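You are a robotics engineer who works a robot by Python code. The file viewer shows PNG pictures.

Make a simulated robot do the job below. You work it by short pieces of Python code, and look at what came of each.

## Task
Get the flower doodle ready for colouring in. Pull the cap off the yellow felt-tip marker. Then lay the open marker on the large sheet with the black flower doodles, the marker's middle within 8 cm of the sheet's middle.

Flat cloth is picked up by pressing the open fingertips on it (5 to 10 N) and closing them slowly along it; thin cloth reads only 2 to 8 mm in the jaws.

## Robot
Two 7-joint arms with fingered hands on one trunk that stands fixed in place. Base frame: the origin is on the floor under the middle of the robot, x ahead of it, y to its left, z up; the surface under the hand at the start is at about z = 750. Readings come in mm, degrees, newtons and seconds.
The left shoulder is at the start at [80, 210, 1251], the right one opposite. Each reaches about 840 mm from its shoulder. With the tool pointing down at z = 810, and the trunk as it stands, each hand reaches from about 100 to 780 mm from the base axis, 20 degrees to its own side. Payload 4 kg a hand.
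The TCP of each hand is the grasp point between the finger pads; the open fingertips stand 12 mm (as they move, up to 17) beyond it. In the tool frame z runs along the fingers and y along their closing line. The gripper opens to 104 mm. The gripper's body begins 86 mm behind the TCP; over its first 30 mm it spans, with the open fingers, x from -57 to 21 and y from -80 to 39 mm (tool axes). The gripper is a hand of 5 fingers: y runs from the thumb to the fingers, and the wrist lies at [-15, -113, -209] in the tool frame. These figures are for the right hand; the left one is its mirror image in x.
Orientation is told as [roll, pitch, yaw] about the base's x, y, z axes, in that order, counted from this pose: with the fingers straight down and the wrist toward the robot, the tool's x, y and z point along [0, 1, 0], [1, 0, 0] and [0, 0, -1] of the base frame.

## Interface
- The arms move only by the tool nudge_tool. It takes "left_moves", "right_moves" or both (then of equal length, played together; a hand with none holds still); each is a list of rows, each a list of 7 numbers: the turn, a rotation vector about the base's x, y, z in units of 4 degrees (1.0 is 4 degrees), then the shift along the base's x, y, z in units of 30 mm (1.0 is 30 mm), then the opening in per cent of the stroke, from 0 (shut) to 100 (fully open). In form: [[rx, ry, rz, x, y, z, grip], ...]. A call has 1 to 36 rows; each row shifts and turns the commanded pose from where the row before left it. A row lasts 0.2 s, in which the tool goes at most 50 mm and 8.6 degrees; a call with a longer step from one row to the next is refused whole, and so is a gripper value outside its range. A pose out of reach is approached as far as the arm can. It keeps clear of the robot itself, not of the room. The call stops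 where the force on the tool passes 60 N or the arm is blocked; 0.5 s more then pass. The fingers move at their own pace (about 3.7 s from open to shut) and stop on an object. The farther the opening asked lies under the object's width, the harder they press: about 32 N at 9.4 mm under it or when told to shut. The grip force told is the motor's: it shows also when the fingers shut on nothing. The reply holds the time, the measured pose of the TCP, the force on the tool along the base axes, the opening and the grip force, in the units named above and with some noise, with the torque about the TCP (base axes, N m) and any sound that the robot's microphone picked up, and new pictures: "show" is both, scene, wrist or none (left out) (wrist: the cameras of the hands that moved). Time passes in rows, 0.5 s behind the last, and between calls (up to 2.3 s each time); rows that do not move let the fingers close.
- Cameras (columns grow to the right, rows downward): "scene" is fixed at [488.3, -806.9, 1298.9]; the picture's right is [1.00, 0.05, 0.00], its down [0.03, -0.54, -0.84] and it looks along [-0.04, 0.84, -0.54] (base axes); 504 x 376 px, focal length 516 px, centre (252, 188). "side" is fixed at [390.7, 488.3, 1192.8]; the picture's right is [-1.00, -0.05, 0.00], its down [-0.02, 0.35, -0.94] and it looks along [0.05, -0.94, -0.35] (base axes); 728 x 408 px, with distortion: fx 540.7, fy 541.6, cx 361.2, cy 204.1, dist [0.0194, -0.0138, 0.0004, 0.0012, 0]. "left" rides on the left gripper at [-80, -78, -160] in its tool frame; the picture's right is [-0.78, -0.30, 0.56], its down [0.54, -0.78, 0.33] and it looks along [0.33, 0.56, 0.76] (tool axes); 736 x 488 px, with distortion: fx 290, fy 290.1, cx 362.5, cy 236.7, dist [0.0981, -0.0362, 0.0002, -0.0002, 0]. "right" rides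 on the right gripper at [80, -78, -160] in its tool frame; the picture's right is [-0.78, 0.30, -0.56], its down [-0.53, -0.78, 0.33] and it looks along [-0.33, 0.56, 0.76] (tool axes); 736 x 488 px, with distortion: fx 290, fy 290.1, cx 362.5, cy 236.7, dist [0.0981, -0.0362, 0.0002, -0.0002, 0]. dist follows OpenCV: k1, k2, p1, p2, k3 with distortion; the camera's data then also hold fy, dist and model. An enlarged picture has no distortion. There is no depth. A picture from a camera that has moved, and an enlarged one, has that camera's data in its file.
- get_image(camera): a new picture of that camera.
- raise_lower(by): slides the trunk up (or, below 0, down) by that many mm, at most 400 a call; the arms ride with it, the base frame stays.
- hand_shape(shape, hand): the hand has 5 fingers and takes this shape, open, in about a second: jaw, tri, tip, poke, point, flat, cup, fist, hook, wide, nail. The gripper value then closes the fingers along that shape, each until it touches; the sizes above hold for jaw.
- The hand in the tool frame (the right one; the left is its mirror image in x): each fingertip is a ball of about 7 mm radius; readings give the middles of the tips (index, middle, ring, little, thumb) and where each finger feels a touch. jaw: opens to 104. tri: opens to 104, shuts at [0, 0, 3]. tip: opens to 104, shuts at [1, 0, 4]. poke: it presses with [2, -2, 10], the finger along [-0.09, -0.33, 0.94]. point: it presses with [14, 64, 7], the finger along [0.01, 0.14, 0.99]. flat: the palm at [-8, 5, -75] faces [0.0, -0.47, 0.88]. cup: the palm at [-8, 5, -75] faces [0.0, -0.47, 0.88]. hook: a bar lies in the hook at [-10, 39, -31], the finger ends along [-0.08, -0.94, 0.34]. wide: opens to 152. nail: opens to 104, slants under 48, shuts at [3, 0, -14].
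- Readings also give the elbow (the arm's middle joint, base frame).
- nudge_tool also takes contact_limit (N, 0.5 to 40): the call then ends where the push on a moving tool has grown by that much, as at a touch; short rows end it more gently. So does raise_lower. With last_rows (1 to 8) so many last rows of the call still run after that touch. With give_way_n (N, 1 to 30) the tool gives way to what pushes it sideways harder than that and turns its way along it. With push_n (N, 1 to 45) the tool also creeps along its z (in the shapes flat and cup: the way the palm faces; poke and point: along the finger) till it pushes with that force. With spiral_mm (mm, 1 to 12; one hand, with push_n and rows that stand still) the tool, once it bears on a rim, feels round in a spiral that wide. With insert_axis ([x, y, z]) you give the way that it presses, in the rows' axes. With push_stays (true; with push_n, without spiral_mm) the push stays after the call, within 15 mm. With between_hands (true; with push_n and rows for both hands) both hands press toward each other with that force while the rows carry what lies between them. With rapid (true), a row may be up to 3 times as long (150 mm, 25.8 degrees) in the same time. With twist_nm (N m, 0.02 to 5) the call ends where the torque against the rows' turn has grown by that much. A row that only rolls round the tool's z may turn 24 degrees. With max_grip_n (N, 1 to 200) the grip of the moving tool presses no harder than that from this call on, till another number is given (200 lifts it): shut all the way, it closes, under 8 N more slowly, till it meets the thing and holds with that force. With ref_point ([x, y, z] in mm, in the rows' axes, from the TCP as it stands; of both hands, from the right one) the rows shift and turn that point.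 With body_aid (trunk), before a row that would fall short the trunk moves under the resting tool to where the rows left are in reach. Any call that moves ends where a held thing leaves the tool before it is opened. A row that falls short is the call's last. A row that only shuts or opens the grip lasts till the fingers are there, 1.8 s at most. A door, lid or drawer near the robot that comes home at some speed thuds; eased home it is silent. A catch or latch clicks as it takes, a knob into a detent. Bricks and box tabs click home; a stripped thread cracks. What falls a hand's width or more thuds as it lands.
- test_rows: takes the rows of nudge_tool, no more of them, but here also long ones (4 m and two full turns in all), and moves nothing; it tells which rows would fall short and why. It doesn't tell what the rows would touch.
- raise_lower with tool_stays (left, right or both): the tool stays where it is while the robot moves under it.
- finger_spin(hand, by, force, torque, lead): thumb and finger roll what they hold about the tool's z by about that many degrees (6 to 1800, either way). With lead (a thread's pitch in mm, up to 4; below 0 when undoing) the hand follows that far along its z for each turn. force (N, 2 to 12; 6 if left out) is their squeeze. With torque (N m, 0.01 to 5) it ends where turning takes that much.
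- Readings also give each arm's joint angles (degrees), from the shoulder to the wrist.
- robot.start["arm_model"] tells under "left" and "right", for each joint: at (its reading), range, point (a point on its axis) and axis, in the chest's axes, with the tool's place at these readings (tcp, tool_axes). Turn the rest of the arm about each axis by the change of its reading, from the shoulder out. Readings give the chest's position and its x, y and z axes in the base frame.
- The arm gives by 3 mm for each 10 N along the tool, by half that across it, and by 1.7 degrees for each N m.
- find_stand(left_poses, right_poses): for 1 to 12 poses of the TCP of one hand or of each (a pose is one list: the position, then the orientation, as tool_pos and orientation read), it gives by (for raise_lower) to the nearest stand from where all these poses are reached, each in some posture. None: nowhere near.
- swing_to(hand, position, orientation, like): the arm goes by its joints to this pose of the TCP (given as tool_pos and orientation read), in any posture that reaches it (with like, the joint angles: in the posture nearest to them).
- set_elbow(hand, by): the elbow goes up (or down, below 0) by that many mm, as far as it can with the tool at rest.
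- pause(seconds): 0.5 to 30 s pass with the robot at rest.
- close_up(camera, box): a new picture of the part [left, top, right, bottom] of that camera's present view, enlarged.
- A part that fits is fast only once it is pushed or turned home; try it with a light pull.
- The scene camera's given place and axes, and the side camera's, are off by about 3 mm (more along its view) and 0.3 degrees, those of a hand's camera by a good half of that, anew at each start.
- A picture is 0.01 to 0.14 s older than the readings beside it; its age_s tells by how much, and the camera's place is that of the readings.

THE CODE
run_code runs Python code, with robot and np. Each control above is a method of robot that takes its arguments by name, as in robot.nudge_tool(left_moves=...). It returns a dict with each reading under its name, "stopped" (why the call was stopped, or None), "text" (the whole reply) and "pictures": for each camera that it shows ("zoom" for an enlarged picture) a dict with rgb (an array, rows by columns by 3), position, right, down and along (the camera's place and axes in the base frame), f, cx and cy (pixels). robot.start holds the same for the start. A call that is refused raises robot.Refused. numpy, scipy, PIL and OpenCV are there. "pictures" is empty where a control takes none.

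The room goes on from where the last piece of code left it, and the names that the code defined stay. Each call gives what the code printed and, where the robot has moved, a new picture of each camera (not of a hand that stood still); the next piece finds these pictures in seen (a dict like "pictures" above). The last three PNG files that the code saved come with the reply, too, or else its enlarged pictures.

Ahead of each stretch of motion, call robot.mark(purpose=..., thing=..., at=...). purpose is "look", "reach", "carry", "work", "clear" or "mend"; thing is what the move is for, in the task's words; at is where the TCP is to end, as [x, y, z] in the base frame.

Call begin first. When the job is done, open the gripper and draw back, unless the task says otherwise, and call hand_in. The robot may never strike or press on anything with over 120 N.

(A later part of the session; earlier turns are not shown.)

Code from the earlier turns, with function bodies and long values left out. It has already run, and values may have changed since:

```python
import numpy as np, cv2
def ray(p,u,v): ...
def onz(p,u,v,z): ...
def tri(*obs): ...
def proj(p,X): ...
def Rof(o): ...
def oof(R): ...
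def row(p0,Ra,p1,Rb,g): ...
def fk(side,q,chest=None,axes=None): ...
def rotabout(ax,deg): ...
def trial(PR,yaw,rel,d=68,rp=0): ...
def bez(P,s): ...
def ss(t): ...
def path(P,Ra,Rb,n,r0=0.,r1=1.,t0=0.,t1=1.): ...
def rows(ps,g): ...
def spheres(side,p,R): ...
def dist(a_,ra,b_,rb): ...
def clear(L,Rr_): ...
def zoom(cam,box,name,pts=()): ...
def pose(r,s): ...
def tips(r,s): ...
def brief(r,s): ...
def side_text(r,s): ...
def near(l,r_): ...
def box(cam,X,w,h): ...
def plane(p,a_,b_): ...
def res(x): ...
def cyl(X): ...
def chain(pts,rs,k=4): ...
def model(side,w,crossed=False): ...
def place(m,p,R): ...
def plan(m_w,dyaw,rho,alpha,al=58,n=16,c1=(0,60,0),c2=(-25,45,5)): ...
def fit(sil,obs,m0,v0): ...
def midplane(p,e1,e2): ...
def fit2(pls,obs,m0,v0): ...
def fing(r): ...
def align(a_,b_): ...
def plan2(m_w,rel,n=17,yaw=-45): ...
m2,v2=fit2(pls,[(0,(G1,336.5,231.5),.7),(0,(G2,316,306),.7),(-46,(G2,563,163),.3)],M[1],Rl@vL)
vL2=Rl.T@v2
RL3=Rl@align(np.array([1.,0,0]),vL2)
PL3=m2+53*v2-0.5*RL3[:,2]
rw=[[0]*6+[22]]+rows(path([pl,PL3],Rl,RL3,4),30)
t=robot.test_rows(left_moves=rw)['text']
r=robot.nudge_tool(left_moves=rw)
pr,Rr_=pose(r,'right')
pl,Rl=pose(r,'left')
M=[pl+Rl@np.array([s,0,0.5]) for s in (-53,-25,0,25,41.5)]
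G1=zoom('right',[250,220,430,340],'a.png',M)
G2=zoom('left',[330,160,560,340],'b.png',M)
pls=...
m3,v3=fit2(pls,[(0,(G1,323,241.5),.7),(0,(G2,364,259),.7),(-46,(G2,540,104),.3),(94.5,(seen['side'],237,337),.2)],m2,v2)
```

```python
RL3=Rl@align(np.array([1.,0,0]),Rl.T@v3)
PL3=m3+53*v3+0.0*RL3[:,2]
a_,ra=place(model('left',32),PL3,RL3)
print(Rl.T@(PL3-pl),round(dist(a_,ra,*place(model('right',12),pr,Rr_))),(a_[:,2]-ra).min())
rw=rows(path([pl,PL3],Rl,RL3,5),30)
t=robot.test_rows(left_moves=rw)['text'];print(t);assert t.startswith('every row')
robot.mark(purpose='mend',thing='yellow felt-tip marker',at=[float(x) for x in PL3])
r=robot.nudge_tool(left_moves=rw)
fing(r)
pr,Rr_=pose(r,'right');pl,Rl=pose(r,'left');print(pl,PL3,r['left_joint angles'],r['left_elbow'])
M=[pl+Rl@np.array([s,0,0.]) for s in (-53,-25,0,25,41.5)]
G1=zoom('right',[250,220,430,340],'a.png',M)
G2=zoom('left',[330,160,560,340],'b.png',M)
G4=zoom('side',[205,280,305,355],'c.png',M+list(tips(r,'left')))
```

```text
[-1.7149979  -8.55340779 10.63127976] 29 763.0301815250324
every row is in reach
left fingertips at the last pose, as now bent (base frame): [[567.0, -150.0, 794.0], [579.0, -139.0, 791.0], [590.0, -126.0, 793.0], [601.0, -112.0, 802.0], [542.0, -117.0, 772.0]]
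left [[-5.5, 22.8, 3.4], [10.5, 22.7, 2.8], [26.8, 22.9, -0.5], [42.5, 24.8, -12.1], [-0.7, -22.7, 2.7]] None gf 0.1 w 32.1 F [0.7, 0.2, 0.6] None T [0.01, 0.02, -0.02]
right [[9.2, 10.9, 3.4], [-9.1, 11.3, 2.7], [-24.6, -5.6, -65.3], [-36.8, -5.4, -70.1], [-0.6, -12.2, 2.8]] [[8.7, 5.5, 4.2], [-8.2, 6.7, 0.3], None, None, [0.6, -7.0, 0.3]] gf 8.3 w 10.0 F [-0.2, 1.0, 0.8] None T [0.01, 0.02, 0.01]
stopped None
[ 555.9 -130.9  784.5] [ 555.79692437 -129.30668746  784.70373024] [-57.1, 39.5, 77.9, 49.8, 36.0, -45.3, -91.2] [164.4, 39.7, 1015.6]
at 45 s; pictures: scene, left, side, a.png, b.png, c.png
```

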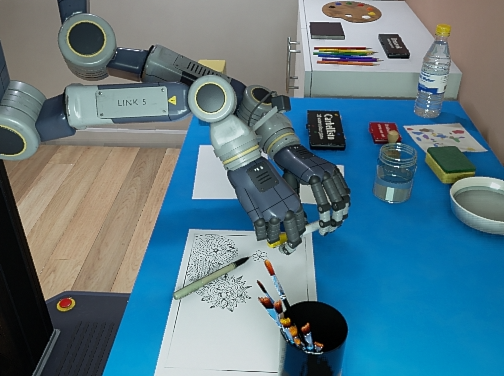

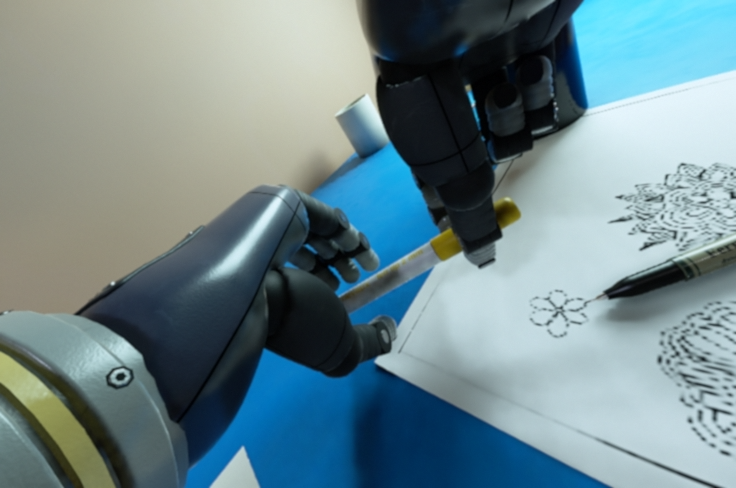

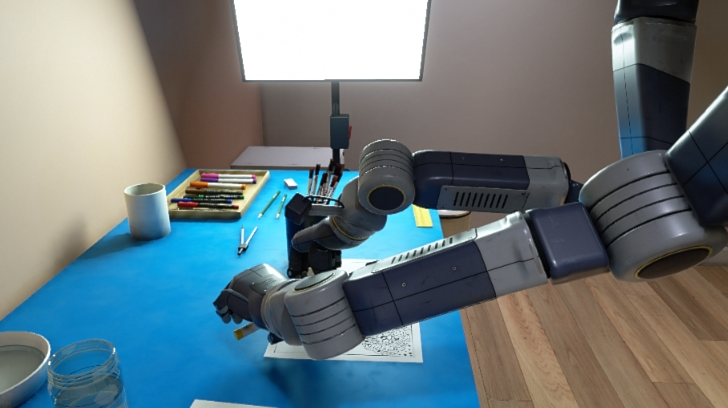

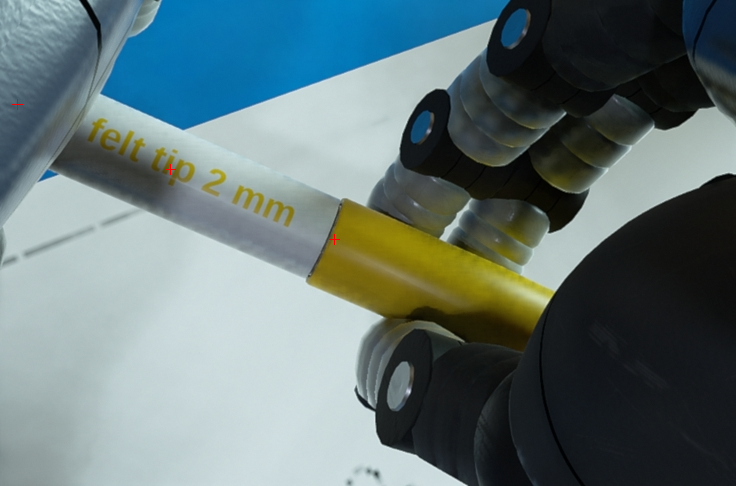

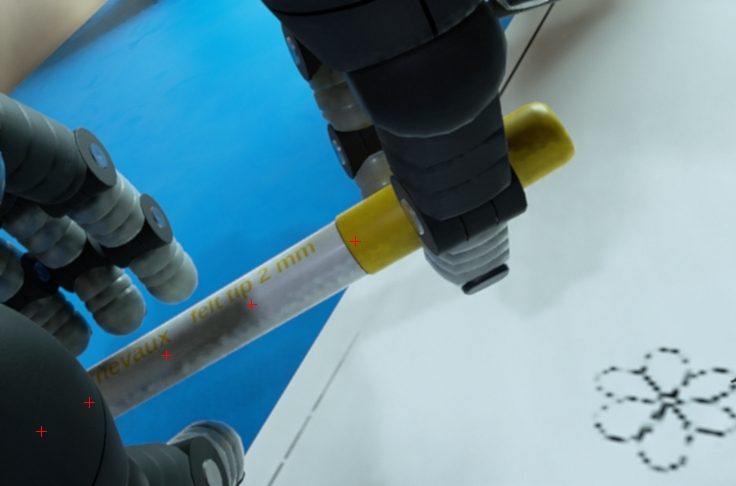

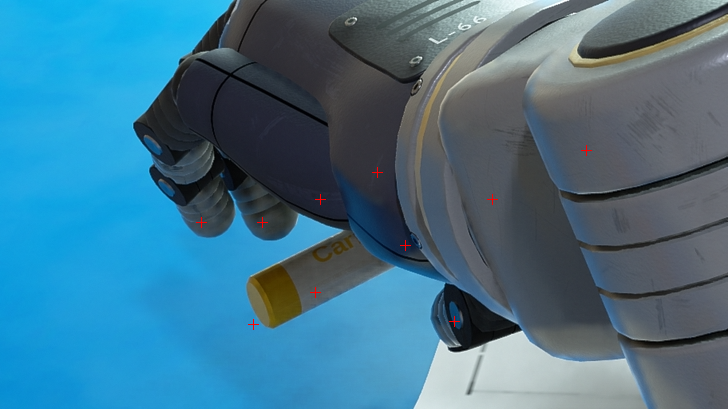

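```python
r=robot.nudge_tool(left_moves=[[0]*7,[0]*7],max_grip_n=8)
fing(r)
r=robot.nudge_tool(left_moves=[[0]*7]*2,right_moves=[[0]*7]*2,max_grip_n=15)
fing(r)
pr,Rr_=pose(r,'right');pl,Rl=pose(r,'left')
M=[pl+Rl@np.array([s,0,0.]) for s in (-53,-25,0,25,41.5)]
G1=zoom('right',[250,220,430,340],'a.png',M)
G2=zoom('left',[330,160,560,340],'b.png',M)
G4=zoom('side',[205,280,305,355],'c.png',M+list(tips(r,'left')))
```

```text
left [[-6.1, 4.6, 4.3], [10.8, 5.2, 3.3], [27.9, 4.5, 0.6], [43.2, 3.4, -10.8], [0.0, -14.5, 2.8]] [[-7.5, 2.5, -0.7], [10.6, -0.2, 0.0], [27.8, 0.6, -2.1], [42.3, -1.0, -9.8], [0.3, -10.6, -2.5]] gf 8.0 w 3.9 F [-0.4, -0.2, -0.2] [-0.14, 0.14, 0.01] T [0.01, -0.02, -0.06]
right [[9.2, 10.9, 3.4], [-9.1, 11.3, 2.7], [-26.0, -4.0, -65.1], [-36.8, -5.4, -70.1], [-0.3, -12.1, 1.5]] [[9.3, 6.1, 4.1], [-8.4, 7.3, -1.0], None, None, [1.2, -7.7, -0.6]] gf 8.4 w 10.4 F [0.7, -0.8, 0.2] [0.07, 0.03, 0.17] T [0.04, 0.01, 0.01]
stopped None
left [[-6.8, 2.8, 2.9], [9.6, 2.0, 2.0], [26.4, 3.1, -1.1], [43.1, 1.5, -11.8], [-1.4, -7.3, 1.5]] [[-8.7, 6.8, -12.9], None, [26.5, -1.2, -4.4], [41.0, -2.1, -10.0], [-0.1, -5.5, -9.4]] gf 15.1 w 2.1 F [1.2, -0.8, -0.2] [-0.16, -0.04, -0.08] T [0.01, 0.04, 0.07]
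right [[8.0, 4.8, 2.9], [-9.4, 3.8, 0.6], [-26.0, -4.0, -65.1], [-36.8, -5.4, -70.1], [0.4, -1.2, 0.1]] [None, None, None, None, [4.4, -7.7, -24.5]] gf 15.3 w 5.9 F [-0.5, 0.3, -0.1] [-0.14, -0.09, 0.18] T [0.0, -0.03, 0.04]
stopped stopped in row 2 (right hand): the held thing left the tool; the commanded pose is now the measured one
at 48 s; pictures: scene, right, left, side, a.png, b.png, c.png
```

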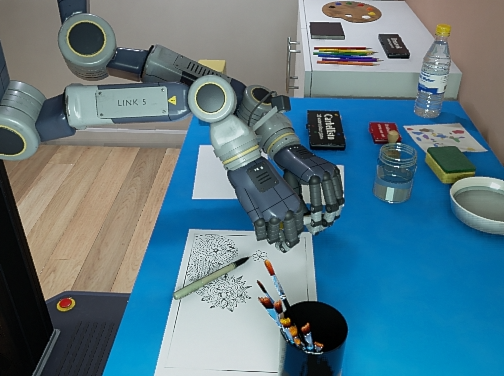

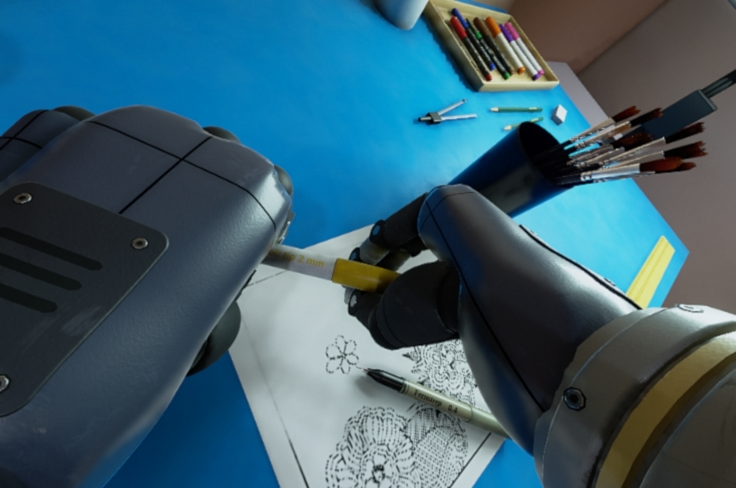

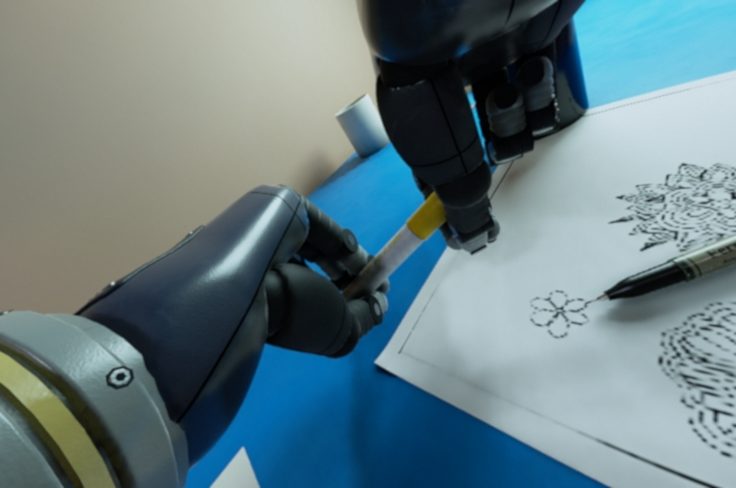

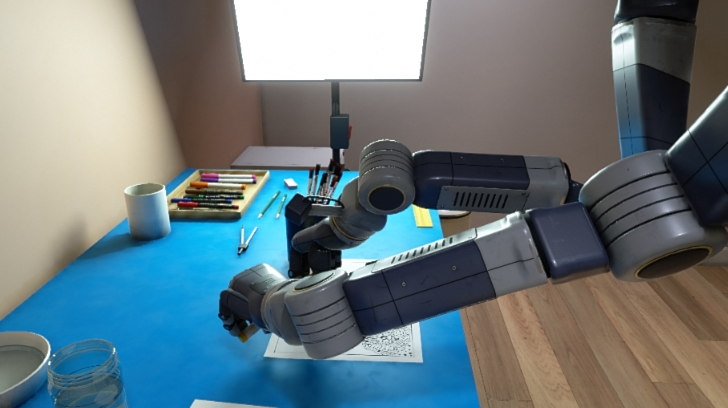

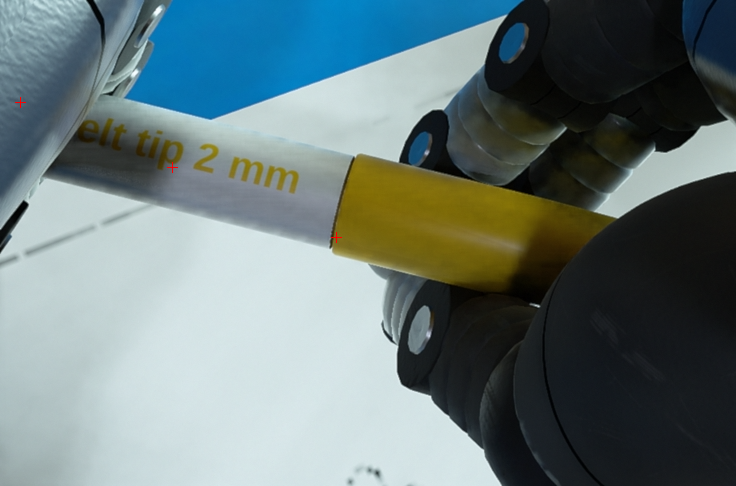

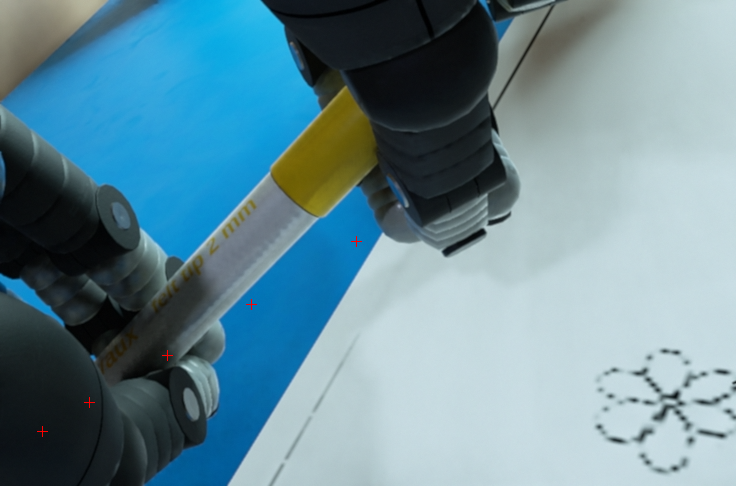

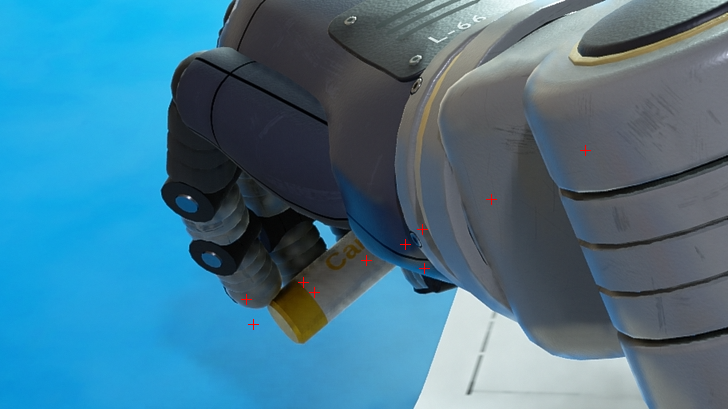

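```python
def model2(side,w):
    s=[];h=w/2+7.5
    for x,dz_ in ((7,0),(-11,0),(-28,-4),(-43,-16)):
        s+=chain([(x,h,4+dz_),(x,18+.78*h,-10+dz_),(x,36+.5*h,-30+dz_),(x,30,-70+dz_/2),(x*.8-3,-10,-100)],[7,8.5,9.5,13,16])
    s+=chain([(0,-h,3),(0,-22-.65*h,-15),(0,-28-.42*h,-45),(0,-29-.3*h,-60),(0,-33,-98)],[7,9,10.5,15,16])
    s+=chain([(-15,-25,-108),(-15,-55,-132),(-15,-85,-172),(-15,-113,-209)],[30,34,39,50])
    s+=chain([(20,-85,-165),(80,-82,-168)],[7,7],8)+[[84,-85,-170,22]]
    s=np.array(s,float)
    if side=='left': s[:,0]*=-1
    return s
pls=[(midplane(G1,((358,154),(613,217)),((333,252),(520,297))),1),(midplane(G1,((103,95),(354,157)),((45,178),(330,247))),1),(midplane(G2,((270,173),(140,313)),((318,217),(222,317))),1)]
m4,v4=fit2(pls,[(0,(G1,345.5,203),.7),(0,(G2,297,193),.7),(94.5,(G4,286,325),.2)],m3,v3)
print('in right',Rr_.T@(m4-pr),Rr_.T@v4,'in left',Rl.T@(m4-pl),Rl.T@v4);print('world',m4,v4,'tail',m4+94.5*v4)
print('now',dist(*place(model2('left',5),pl,Rl),*place(model2('right',5),pr,Rr_)),oof(Rl),oof(Rr_),pl-pr)
Rb=Rof([0,0,-50]);u=Rb[:,0]
for d_ in (76,84):
  for pa,pb,ta,tb in ((8,-14,4,5),(8,-16,4,8),(6,-18,4,8),(8,-14,6,10),(8,-18,4,8)):
    RR=rotabout(u,pa)@Rb@rotabout([0,1,0],ta);RL=rotabout(u,pb)@Rb@rotabout([0,1,0],-tb)
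    PR=np.array([514,-198,764.]);PL=PR+d_*u
    print(d_,pa,pb,ta,tb,round(dist(*place(model2('left',24),PL,RL),*place(model2('right',24),PR,RR))))
```

```text
[ 0.  -0.   0.   0.  -0.1  0.2  0.2 -0.1  0.1  0.1  0.   0.  -0.9  0.
 -0.5 -0. ]
in right [ 26.5505749   -2.57230698 -15.22043658] [ 0.87559749 -0.09689061  0.4732243 ] in left [-50.61133526   6.6091033  -20.13713677] [ 0.97218131 -0.17266783  0.15826978]
world [ 517.82878092 -159.30754364  812.0315146 ] [ 0.65295083  0.67064783 -0.35197544] tail [579.53263436 -95.93132416 778.76983584]
now 35.62015171170792 [ -8.9 -28.4 -44.6] [  7.7  -0.2 -50.1] [55.1 45.8 -8.9]
76 8 -14 4 5 15
76 8 -16 4 8 24
76 6 -18 4 8 24
76 8 -14 6 10 24
76 8 -18 4 8 30
84 8 -14 4 5 19
84 8 -16 4 8 28
84 6 -18 4 8 28
84 8 -14 6 10 29
84 8 -18 4 8 34
at 48 s; pictures: none, as the robot has not moved
```

```python
RR=rotabout(u,7)@Rb@rotabout([0,1,0],5);RL=rotabout(u,-13)@Rb@rotabout([0,1,0],-8)
tR=np.array([[8.4,20,4.1],[-8.5,20,3.7],[0,-20.5,2.9]]);tL=np.array([[-6,20,4],[10.7,20,3.6],[26.8,20.5,-.2],[0,-20.5,2.9]])
PR=np.array([514,-198,0.]);PL=PR+77*u
PR[2]=760.5-(tR@RR.T)[:,2].min();PL[2]=760.5-(tL@RL.T)[:,2].min()
n=8
A_=path([pr,PR+[0,0,12],PR],Rr_,RR,n,r1=.85);B_=path([pl,PL+[0,0,10],PL],Rl,RL,n,r1=.85)
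print(PR,PL,[round(dist(*place(model2('left',24),*B_[i]),*place(model2('right',24),*A_[i]))) for i in range(n+1)])
gs=[0,0,0,0,4,4,4,4];op=[[0]*6+[g] for g in (9,14,19,24)]
t=robot.test_rows(left_moves=rows(B_,gs),right_moves=rows(A_,gs))['text'];print(t);assert t.startswith('every row')
robot.mark(purpose='mend',thing='yellow felt-tip marker',at=[float(x) for x in PL])
r=robot.nudge_tool(left_moves=rows(B_,gs)+op,right_moves=rows(A_,4)+op,contact_limit=6,max_grip_n=6)
print(r['text'])
pr,Rr_=pose(r,'right');pl,Rl=pose(r,'left')
print(tips(r,'left').round(1),tips(r,'right').round(1))
G1=zoom('right',[250,220,430,340],'a.png')
G2=zoom('left',[330,160,560,340],'b.png')
G3=zoom('scene',box('scene',(pr+pl)/2,120,90),'c.png')
```

```text
[ 514.         -198.          767.33113478] [ 572.98542212 -148.50535405  767.90967054] [36, 34, 31, 27, 22, 18, 15, 14, 14]
every row is in reach
left fingertips at the last pose, as now bent (base frame): [[570.0, -155.0, 766.0], [582.0, -143.0, 766.0], [596.0, -133.0, 767.0], [608.0, -119.0, 775.0], [568.0, -143.0, 766.0]]
right fingertips at the last pose, as now bent (base frame): [[525.0, -197.0, 764.0], [510.0, -207.0, 765.0], [493.0, -222.0, 829.0], [484.0, -228.0, 833.0], [514.0, -196.0, 767.0]]
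clock: 51.6
left_tool_pos: [574.3, -147.0, 768.9]
left_orientation: [-7.9, -13.1, -50.2]
left_contact_force: [0.2, 0.8, 0.7]
left_mean force: [0.02, -0.06, 0.04]
left_torque: [0.02, 0.01, 0.0]
left_gripper_width: 24.1
left_grip_force: 0.0
left_shape: jaw
left_fingertips: [[-5.7, 18.4, 3.8], [10.6, 19.4, 2.7], [28.4, 19.9, 0.6], [41.7, 21.2, -12.0], [-0.7, -19.7, 2.8]]
left_joint angles: [-44.4, 49.2, 67.8, 32.9, 6.9, -42.6, -72.3]
left_elbow: [225.3, 42.9, 1050.1]
right_tool_pos: [514.1, -197.6, 767.3]
right_orientation: [5.2, 7.4, -50.1]
right_contact_force: [1.2, 0.4, 0.3]
right_mean force: [0.03, 0.19, -0.25]
right_torque: [0.01, -0.01, 0.0]
right_gripper_width: 24.4
right_grip_force: 0.1
right_shape: tri
right_fingertips: [[9.3, 18.4, 3.6], [-8.8, 20.0, 2.7], [-24.2, -6.5, -55.5], [-36.4, -8.0, -62.2], [-0.2, -19.6, 2.7]]
right_joint angles: [-53.8, 24.5, 64.0, 77.7, -40.1, -64.5, 48.8]
right_elbow: [134.2, -105.2, 978.9]
left joints allow a turn about the tool's z of: [20.0, -40.0]
right joints allow a turn about the tool's z of: [40.0, -170.0]
trunk travel left (down, up): [-626.0, 214.0]
chest position: [3.3, -0.9, 1251.7]
chest axes: [[1.0, 0.0, -0.0026], [0.0, 1.0, 0.0006], [0.0026, -0.0006, 1.0]]
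[[ 581.5 -165.2  770.2]
 [ 594.8 -155.8  769.3]
 [ 608.9 -144.7  769. ]
 [ 619.6 -134.3  779.7]
 [ 561.6 -133.4  761.8]] [[ 532.9 -205.2  762.2]
 [ 520.  -217.9  761.3]
 [ 492.  -216.6  820.8]
 [ 481.7 -224.2  826.5]
 [ 501.4 -182.4  767.1]]
at 52 s; pictures: scene, right, left, side, a.png, b.png, c.png
```

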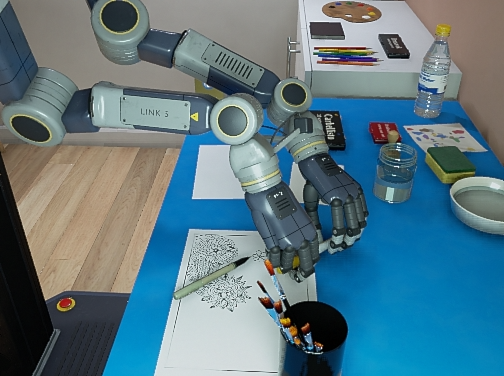

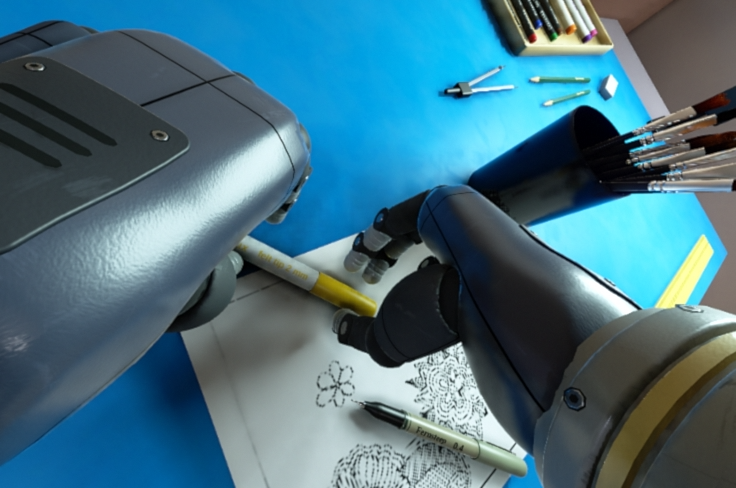

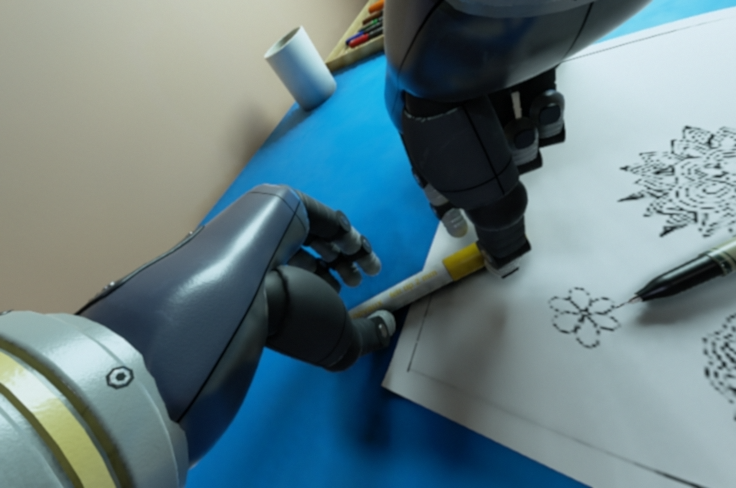

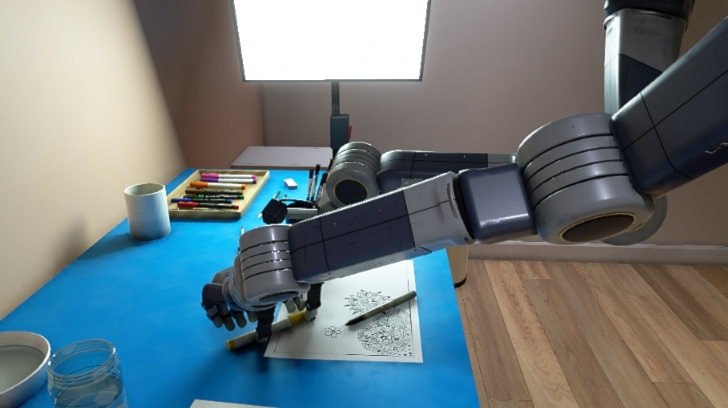

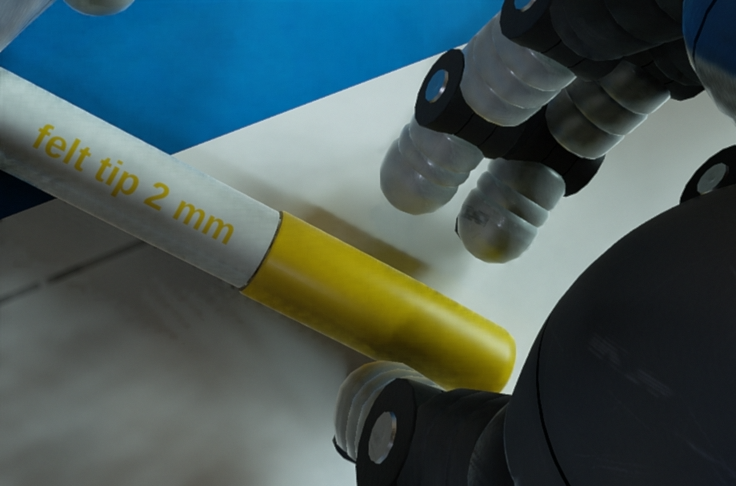

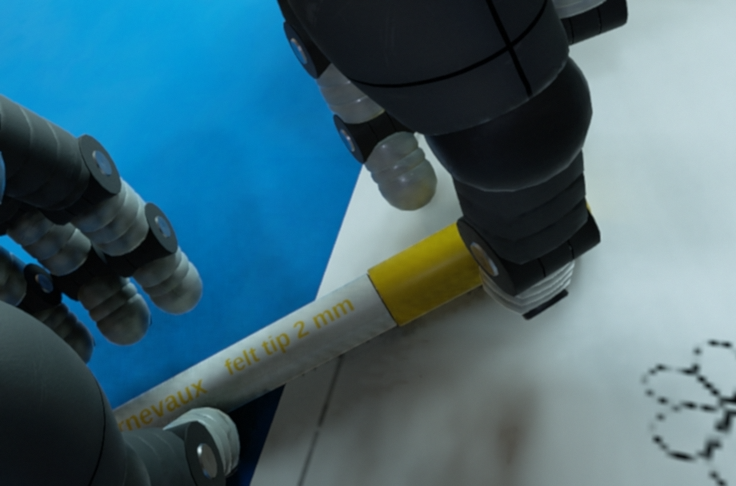

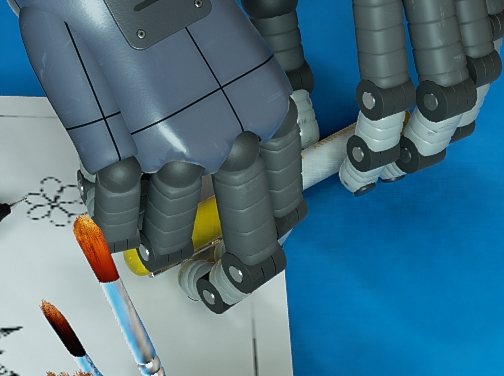

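```python
pls=[(midplane(G1,((282,211),(505,332)),((240,292),(370,360))),1),(midplane(G1,((2,68),(279,211)),((2,170),(238,288))),1),(midplane(G2,((368,273),(117,406)),((397,326),(228,413))),1)]
m5,v5=fit2(pls,[(0,(G1,261,251),.7),(0,(G2,384,298),.7),(94.5,(seen['side'],227,346),.2)],[535,-178,759],u)
print('in right',Rr_.T@(m5-pr),Rr_.T@v5,'in left',Rl.T@(m5-pl),Rl.T@v5);print('world',m5,v5,'tail',m5+94.5*v5)
mr=onz(G1,261,251,759.4);mr2=onz(G1,20,129,759.0);print('right cam',mr,(mr2-mr)/np.linalg.norm(mr2-mr))
ml=onz(G2,384,298,759.4);ml2=onz(G2,214,386,759.0);print('left cam',ml,(ml2-ml)/np.linalg.norm(ml2-ml))
nn=Rb[:,1]
print('right TCP along/lateral',(pr-mr)@u,(pr+Rr_@[0,0,3.3]-mr)@nn,'left',(pl-ml)@u,(pl+Rl@[0,0,3.3]-ml2)@nn)
```

```text
[ 0.1  0.7 -0.  -0.5  0.   0.4 -0.   0.1 -0.   0.  -0.2  0.1 -0.7 -0.1
 -0.1 -0. ]
in right [25.02787966 -3.18609173 14.07204913] [ 0.99556252 -0.01074917  0.0934865 ] in left [-50.36821951  -7.17327997  18.61081156] [ 0.99022547 -0.0127738  -0.13888971]
world [ 531.20284253 -177.20937917  756.06239051] [ 0.76004283  0.64987134 -0.00146298] tail [ 603.02688972 -115.79653742  755.92413864]
right cam [ 531.00989839 -176.10244465  759.4       ] [ 0.75552912  0.65504227 -0.00976642]
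left cam [ 529.95557487 -175.4793648   759.4       ] [ 0.76141775  0.64820131 -0.00883578]
right TCP along/lateral -26.772095909363138 5.17585607108912 left 52.2759832790299 7.749227578298477
at 52 s; pictures: none, as the robot has not moved
```

```python
dR=4*u-4.7*nn;dL=-6.5*nn
fr=[.3,.4,.3,0,0,0,0,0];hR=[.5,.6,.6,.5,.5,.5,.5,.5];hL=[.6,.8,.8,.5,.5,.5,.5,.5]
rR=[[0,0,0]+list((dR*f-[0,0,h])/30)+[24] for f,h in zip(fr,hR)]
rL=[[0,0,0]+list((dL*f-[0,0,h])/30)+[24] for f,h in zip(fr,hL)]
robot.mark(purpose='reach',thing='yellow felt-tip marker and its cap',at=[float(x) for x in pl+dL-[0,0,4]])
r=robot.nudge_tool(left_moves=rL,right_moves=rR,contact_limit=2.5)
brief(r,'left');brief(r,'right');fing(r)
pr,Rr_=pose(r,'right');pl,Rl=pose(r,'left')
print(tips(r,'left').round(1),tips(r,'right').round(1))
G1=zoom('right',[250,220,430,340],'a.png')
G2=zoom('left',[330,160,560,340],'b.png')
G4=zoom('side',[205,285,335,365],'c.png')
```

```text
left pos [569.6, -143.2, 766.9] ori [-7.8, -13.0, -50.1] F [0.0, 0.3, 1.4] T [0.03, -0.01, -0.02] w 25.3 gf 0.0 stopped stopped in row 6 (left hand): the force on the tool changed by as much as was asked; the commanded pose now lies on the row's line, as far along as the tool got
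right pos [514.4, -192.7, 766.1] ori [5.2, 7.4, -50.1] F [0.8, 0.1, 0.5] T [-0.02, -0.05, 0.01] w 24.4 gf 0.1 stopped stopped in row 6 (left hand): the force on the tool changed by as much as was asked; the commanded pose now lies on the row's line, as far along as the tool got
left [[-5.7, 18.4, 3.8], [10.6, 19.4, 2.7], [28.4, 19.9, 0.6], [41.7, 21.2, -12.0], [-0.7, -19.7, 2.8]] [None, None, None, None, [6.1, -21.7, 11.2]] gf 0.0 w 25.3 F [0.0, 0.3, 1.4] None T [0.03, -0.01, -0.02]
right [[8.9, 19.8, 4.2], [-8.8, 20.0, 2.7], [-24.2, -6.5, -55.5], [-36.4, -8.0, -62.2], [-0.2, -19.6, 2.7]] None gf 0.1 w 24.4 F [0.8, 0.1, 0.5] None T [-0.02, -0.05, 0.01]
stopped stopped in row 6 (left hand): the force on the tool changed by as much as was asked; the commanded pose now lies on the row's line, as far along as the tool got
[[ 576.8 -161.4  768.1]
 [ 590.1 -151.9  767.3]
 [ 604.2 -140.8  767. ]
 [ 614.9 -130.4  777.7]
 [ 556.9 -129.6  759.9]] [[ 533.8 -201.5  760.2]
 [ 520.3 -213.   760.1]
 [ 492.3 -211.7  819.6]
 [ 482.  -219.3  825.3]
 [ 501.7 -177.5  765.9]]
at 53 s; pictures: scene, right, left, side, a.png, b.png, c.png
```

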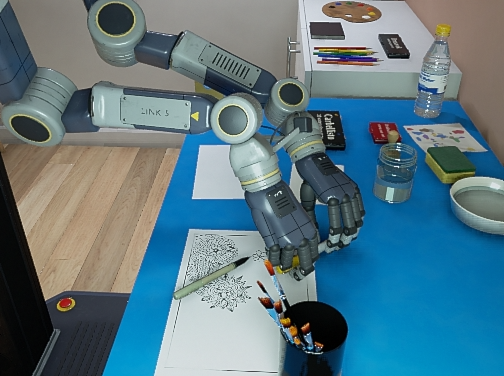

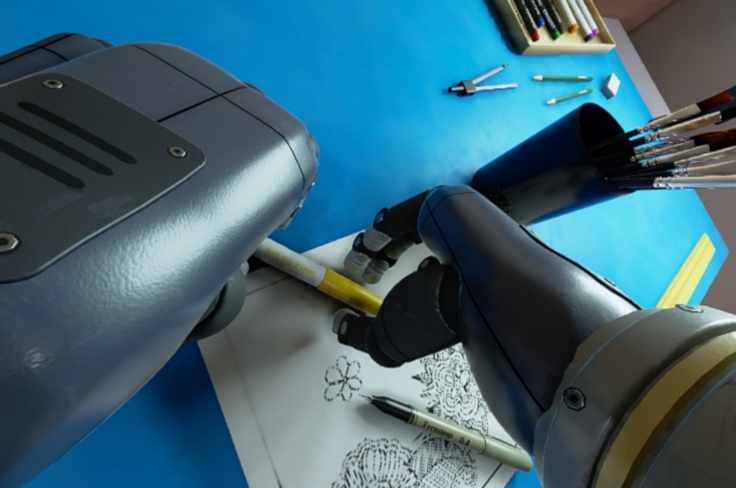

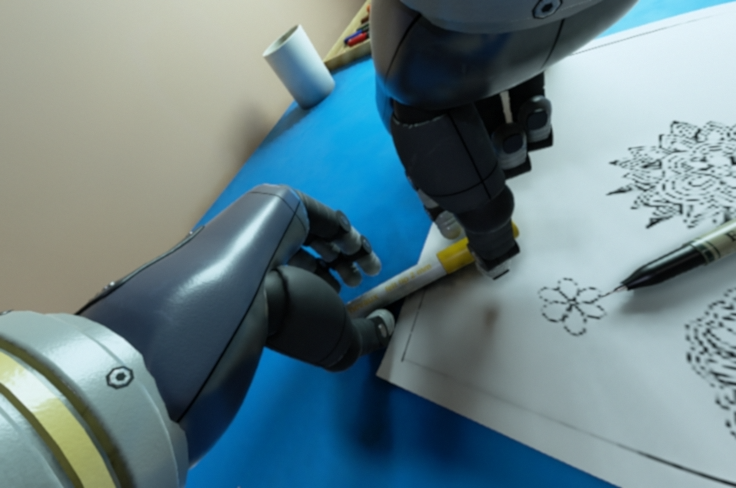

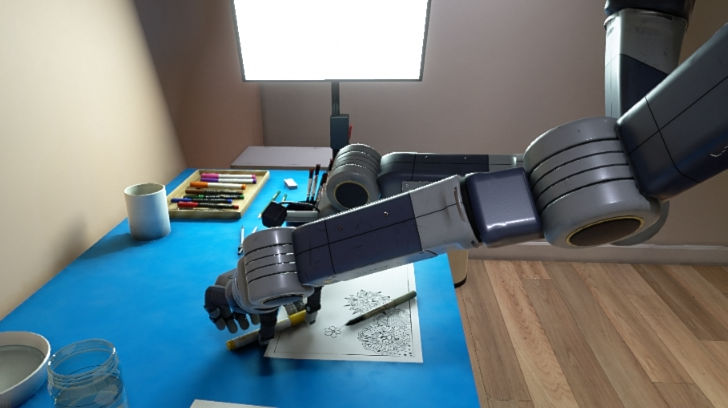

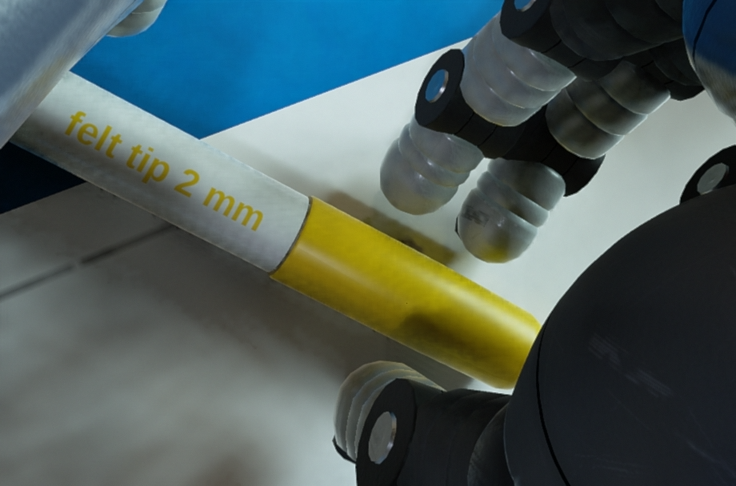

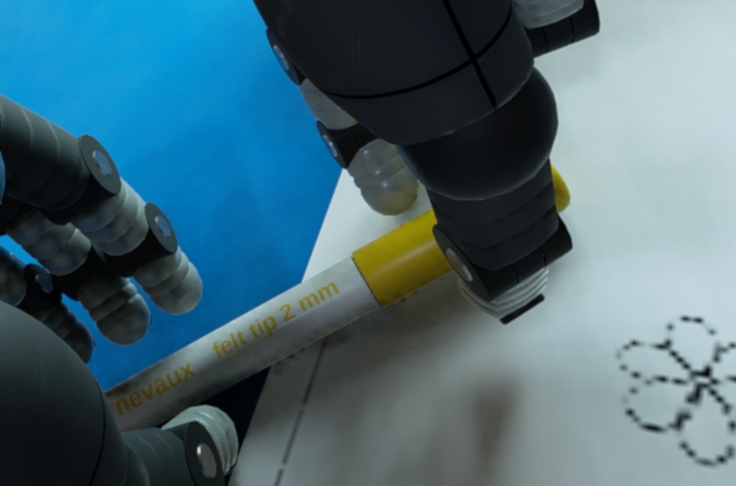

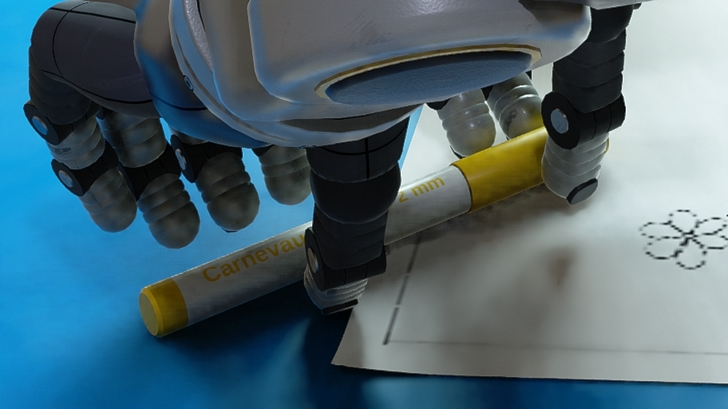

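```python
robot.mark(purpose='reach',thing='cap of the yellow felt-tip marker',at=[float(x) for x in pr-[0,0,2.4]])
r=robot.nudge_tool(right_moves=[[0,0,0,0,0,-1.4/30,24],[0,0,0,0,0,-1.0/30,0],[0]*7,[0]*7,[0]*7,[0]*7],max_grip_n=8)
brief(r,'left');brief(r,'right');fing(r)
pr,Rr_=pose(r,'right');pl,Rl=pose(r,'left')
print(tips(r,'right').round(1))
G1=zoom('right',[250,220,430,340],'a.png')
G2=zoom('left',[330,160,560,340],'b.png')
G4=zoom('side',[205,285,335,365],'c.png')
```

```text
left pos [569.3, -142.7, 767.4] ori [-7.8, -13.0, -50.1] F [0.3, 0.0, 3.1] T [0.04, 0.04, 0.0] w 24.5 gf 0.0 stopped None
right pos [514.2, -190.5, 763.7] ori [5.1, 7.2, -50.0] F [-0.9, 0.4, 2.2] T [0.0, -0.03, 0.02] w 10.4 gf 7.8 stopped None
left [[-5.7, 18.4, 3.8], [10.6, 19.4, 2.7], [28.4, 19.9, 0.6], [41.7, 21.2, -12.0], [-0.7, -19.7, 2.8]] [None, None, None, None, [5.2, -22.2, 11.7]] gf 0.0 w 24.5 F [0.3, 0.0, 3.1] [0.61, -0.74, 2.78] T [0.04, 0.04, 0.0]
right [[9.2, 10.6, 4.1], [-8.1, 12.8, 2.9], [-25.5, -7.1, -61.0], [-36.1, -7.8, -65.6], [0.1, -12.6, 3.2]] [[8.1, 7.1, 6.4], [-8.9, 8.5, 4.6], None, None, [-0.5, -5.9, 4.1]] gf 7.8 w 10.4 F [-0.9, 0.4, 2.2] [0.4, -0.38, 2.81] T [0.0, -0.03, 0.02]
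stopped None
[[ 528.  -192.1  759.1]
 [ 516.1 -204.9  758.5]
 [ 490.8 -210.5  822.6]
 [ 482.2 -217.4  826.3]
 [ 506.2 -180.4  762.1]]
at 55 s; pictures: scene, right, side, a.png, b.png, c.png
```

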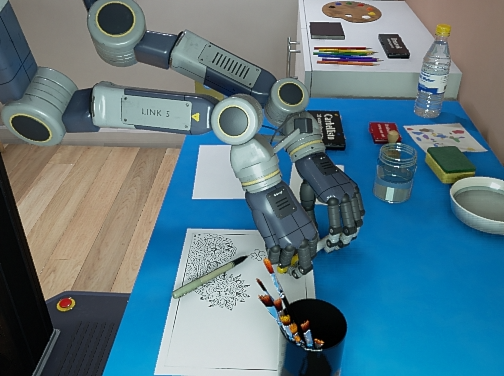

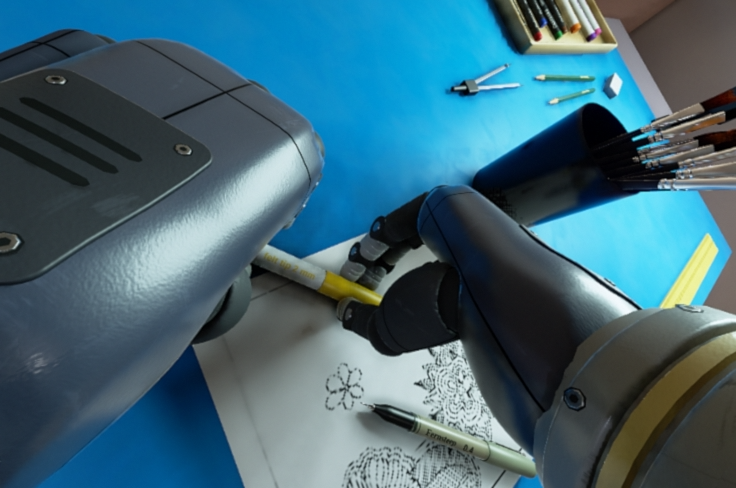

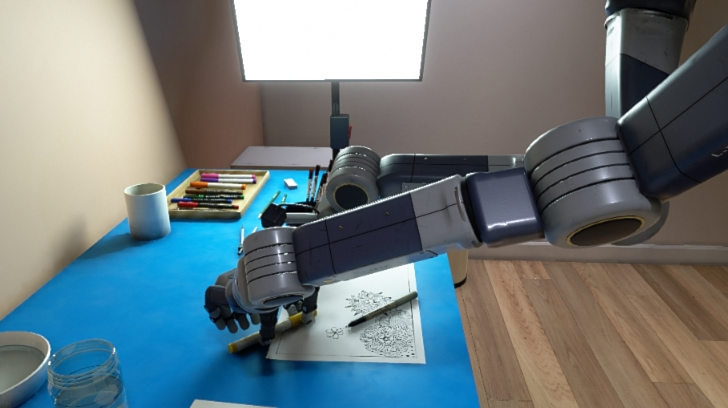

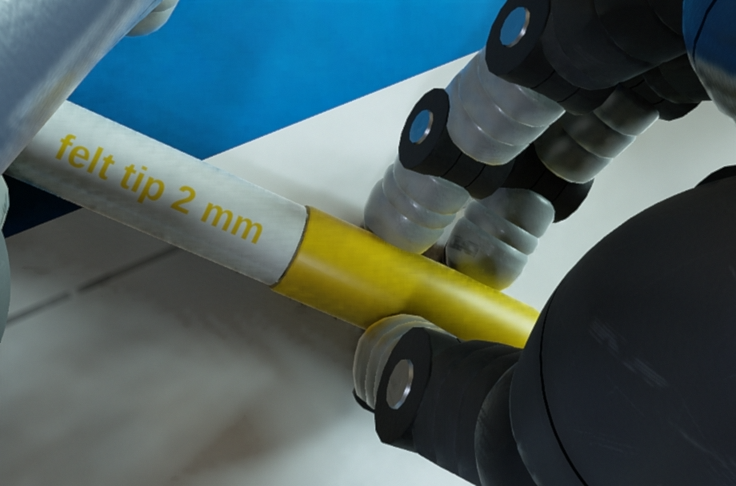

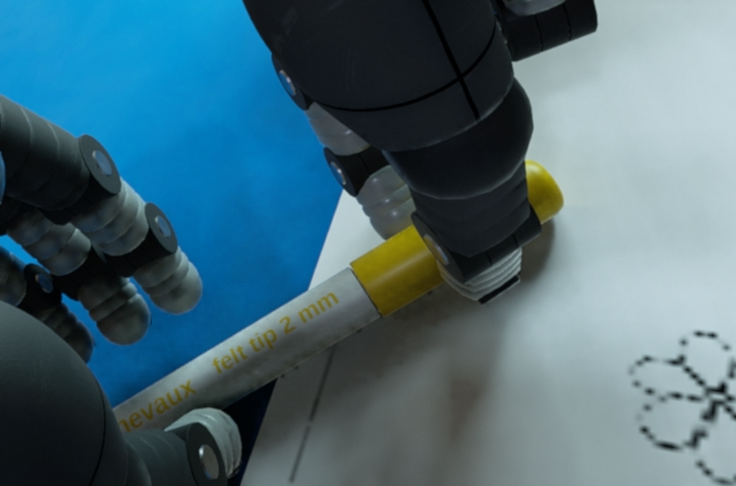

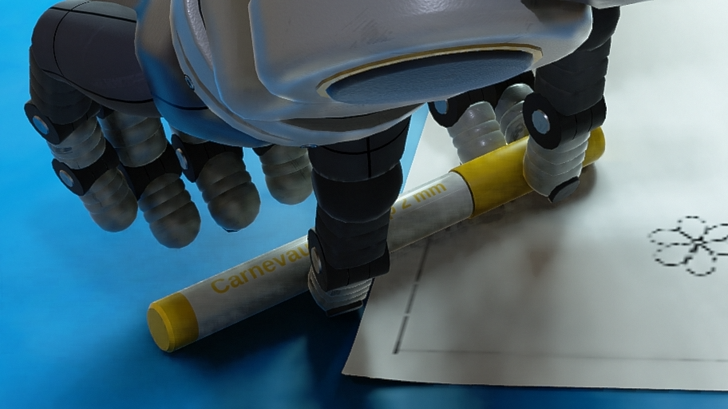

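```python
G2a,G4a=G2,G4
RR5=Rr_@rotabout([0,1,0],1.0)
A_=path([pr,pr+[0,0,6]],Rr_,RR5,4);B_=path([pl,pl+[0,0,1.2],pl+[0,0,1.2]-2*nn],Rl,Rl,4)
robot.mark(purpose='carry',thing='yellow felt-tip marker',at=[float(x) for x in pr+[0,0,6]])
r=robot.nudge_tool(left_moves=rows(B_,24),right_moves=rows(A_,0))
brief(r,'left');brief(r,'right');fing(r)
pr,Rr_=pose(r,'right');pl,Rl=pose(r,'left')
print(tips(r,'left').round(1))
M=[pl+Rl@np.array([s,0,3.5]) for s in (-53,-25,0,25,41.5)]
G1=zoom('right',[250,220,430,340],'a.png',M)
G2=zoom('left',[330,160,560,340],'b.png',M)
G4=zoom('side',[205,285,335,365],'c.png',M+list(tips(r,'left')))
```

```text
left pos [569.1, -141.0, 767.1] ori [-8.0, -13.1, -50.0] F [0.0, -1.0, 0.1] T [-0.01, -0.02, 0.03] w 25.3 gf 0.0 stopped None
right pos [514.6, -192.2, 768.5] ori [6.3, 7.2, -49.9] F [-0.2, -0.5, 0.0] T [0.0, 0.01, 0.01] w 10.4 gf 8.3 stopped None
left [[-5.7, 18.4, 3.8], [10.6, 19.4, 2.7], [28.4, 19.9, 0.6], [41.7, 21.2, -12.0], [-0.8, -21.1, 4.0]] None gf 0.0 w 25.3 F [0.0, -1.0, 0.1] None T [-0.01, -0.02, 0.03]
right [[9.2, 10.6, 4.1], [-8.1, 12.8, 2.9], [-25.4, -3.6, -66.2], [-37.1, -4.7, -71.2], [0.1, -12.6, 3.2]] [[8.1, 7.2, 6.3], [-8.8, 8.1, 5.0], None, None, [0.3, -6.2, 4.9]] gf 8.3 w 10.4 F [-0.2, -0.5, 0.0] None T [0.0, 0.01, 0.01]
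stopped None
[[ 576.3 -159.2  768.4]
 [ 589.6 -149.7  767.5]
 [ 603.7 -138.6  767.2]
 [ 614.4 -128.1  777.8]
 [ 555.4 -126.8  758.6]]
at 57 s; pictures: scene, right, side, a.png, b.png, c.png
```

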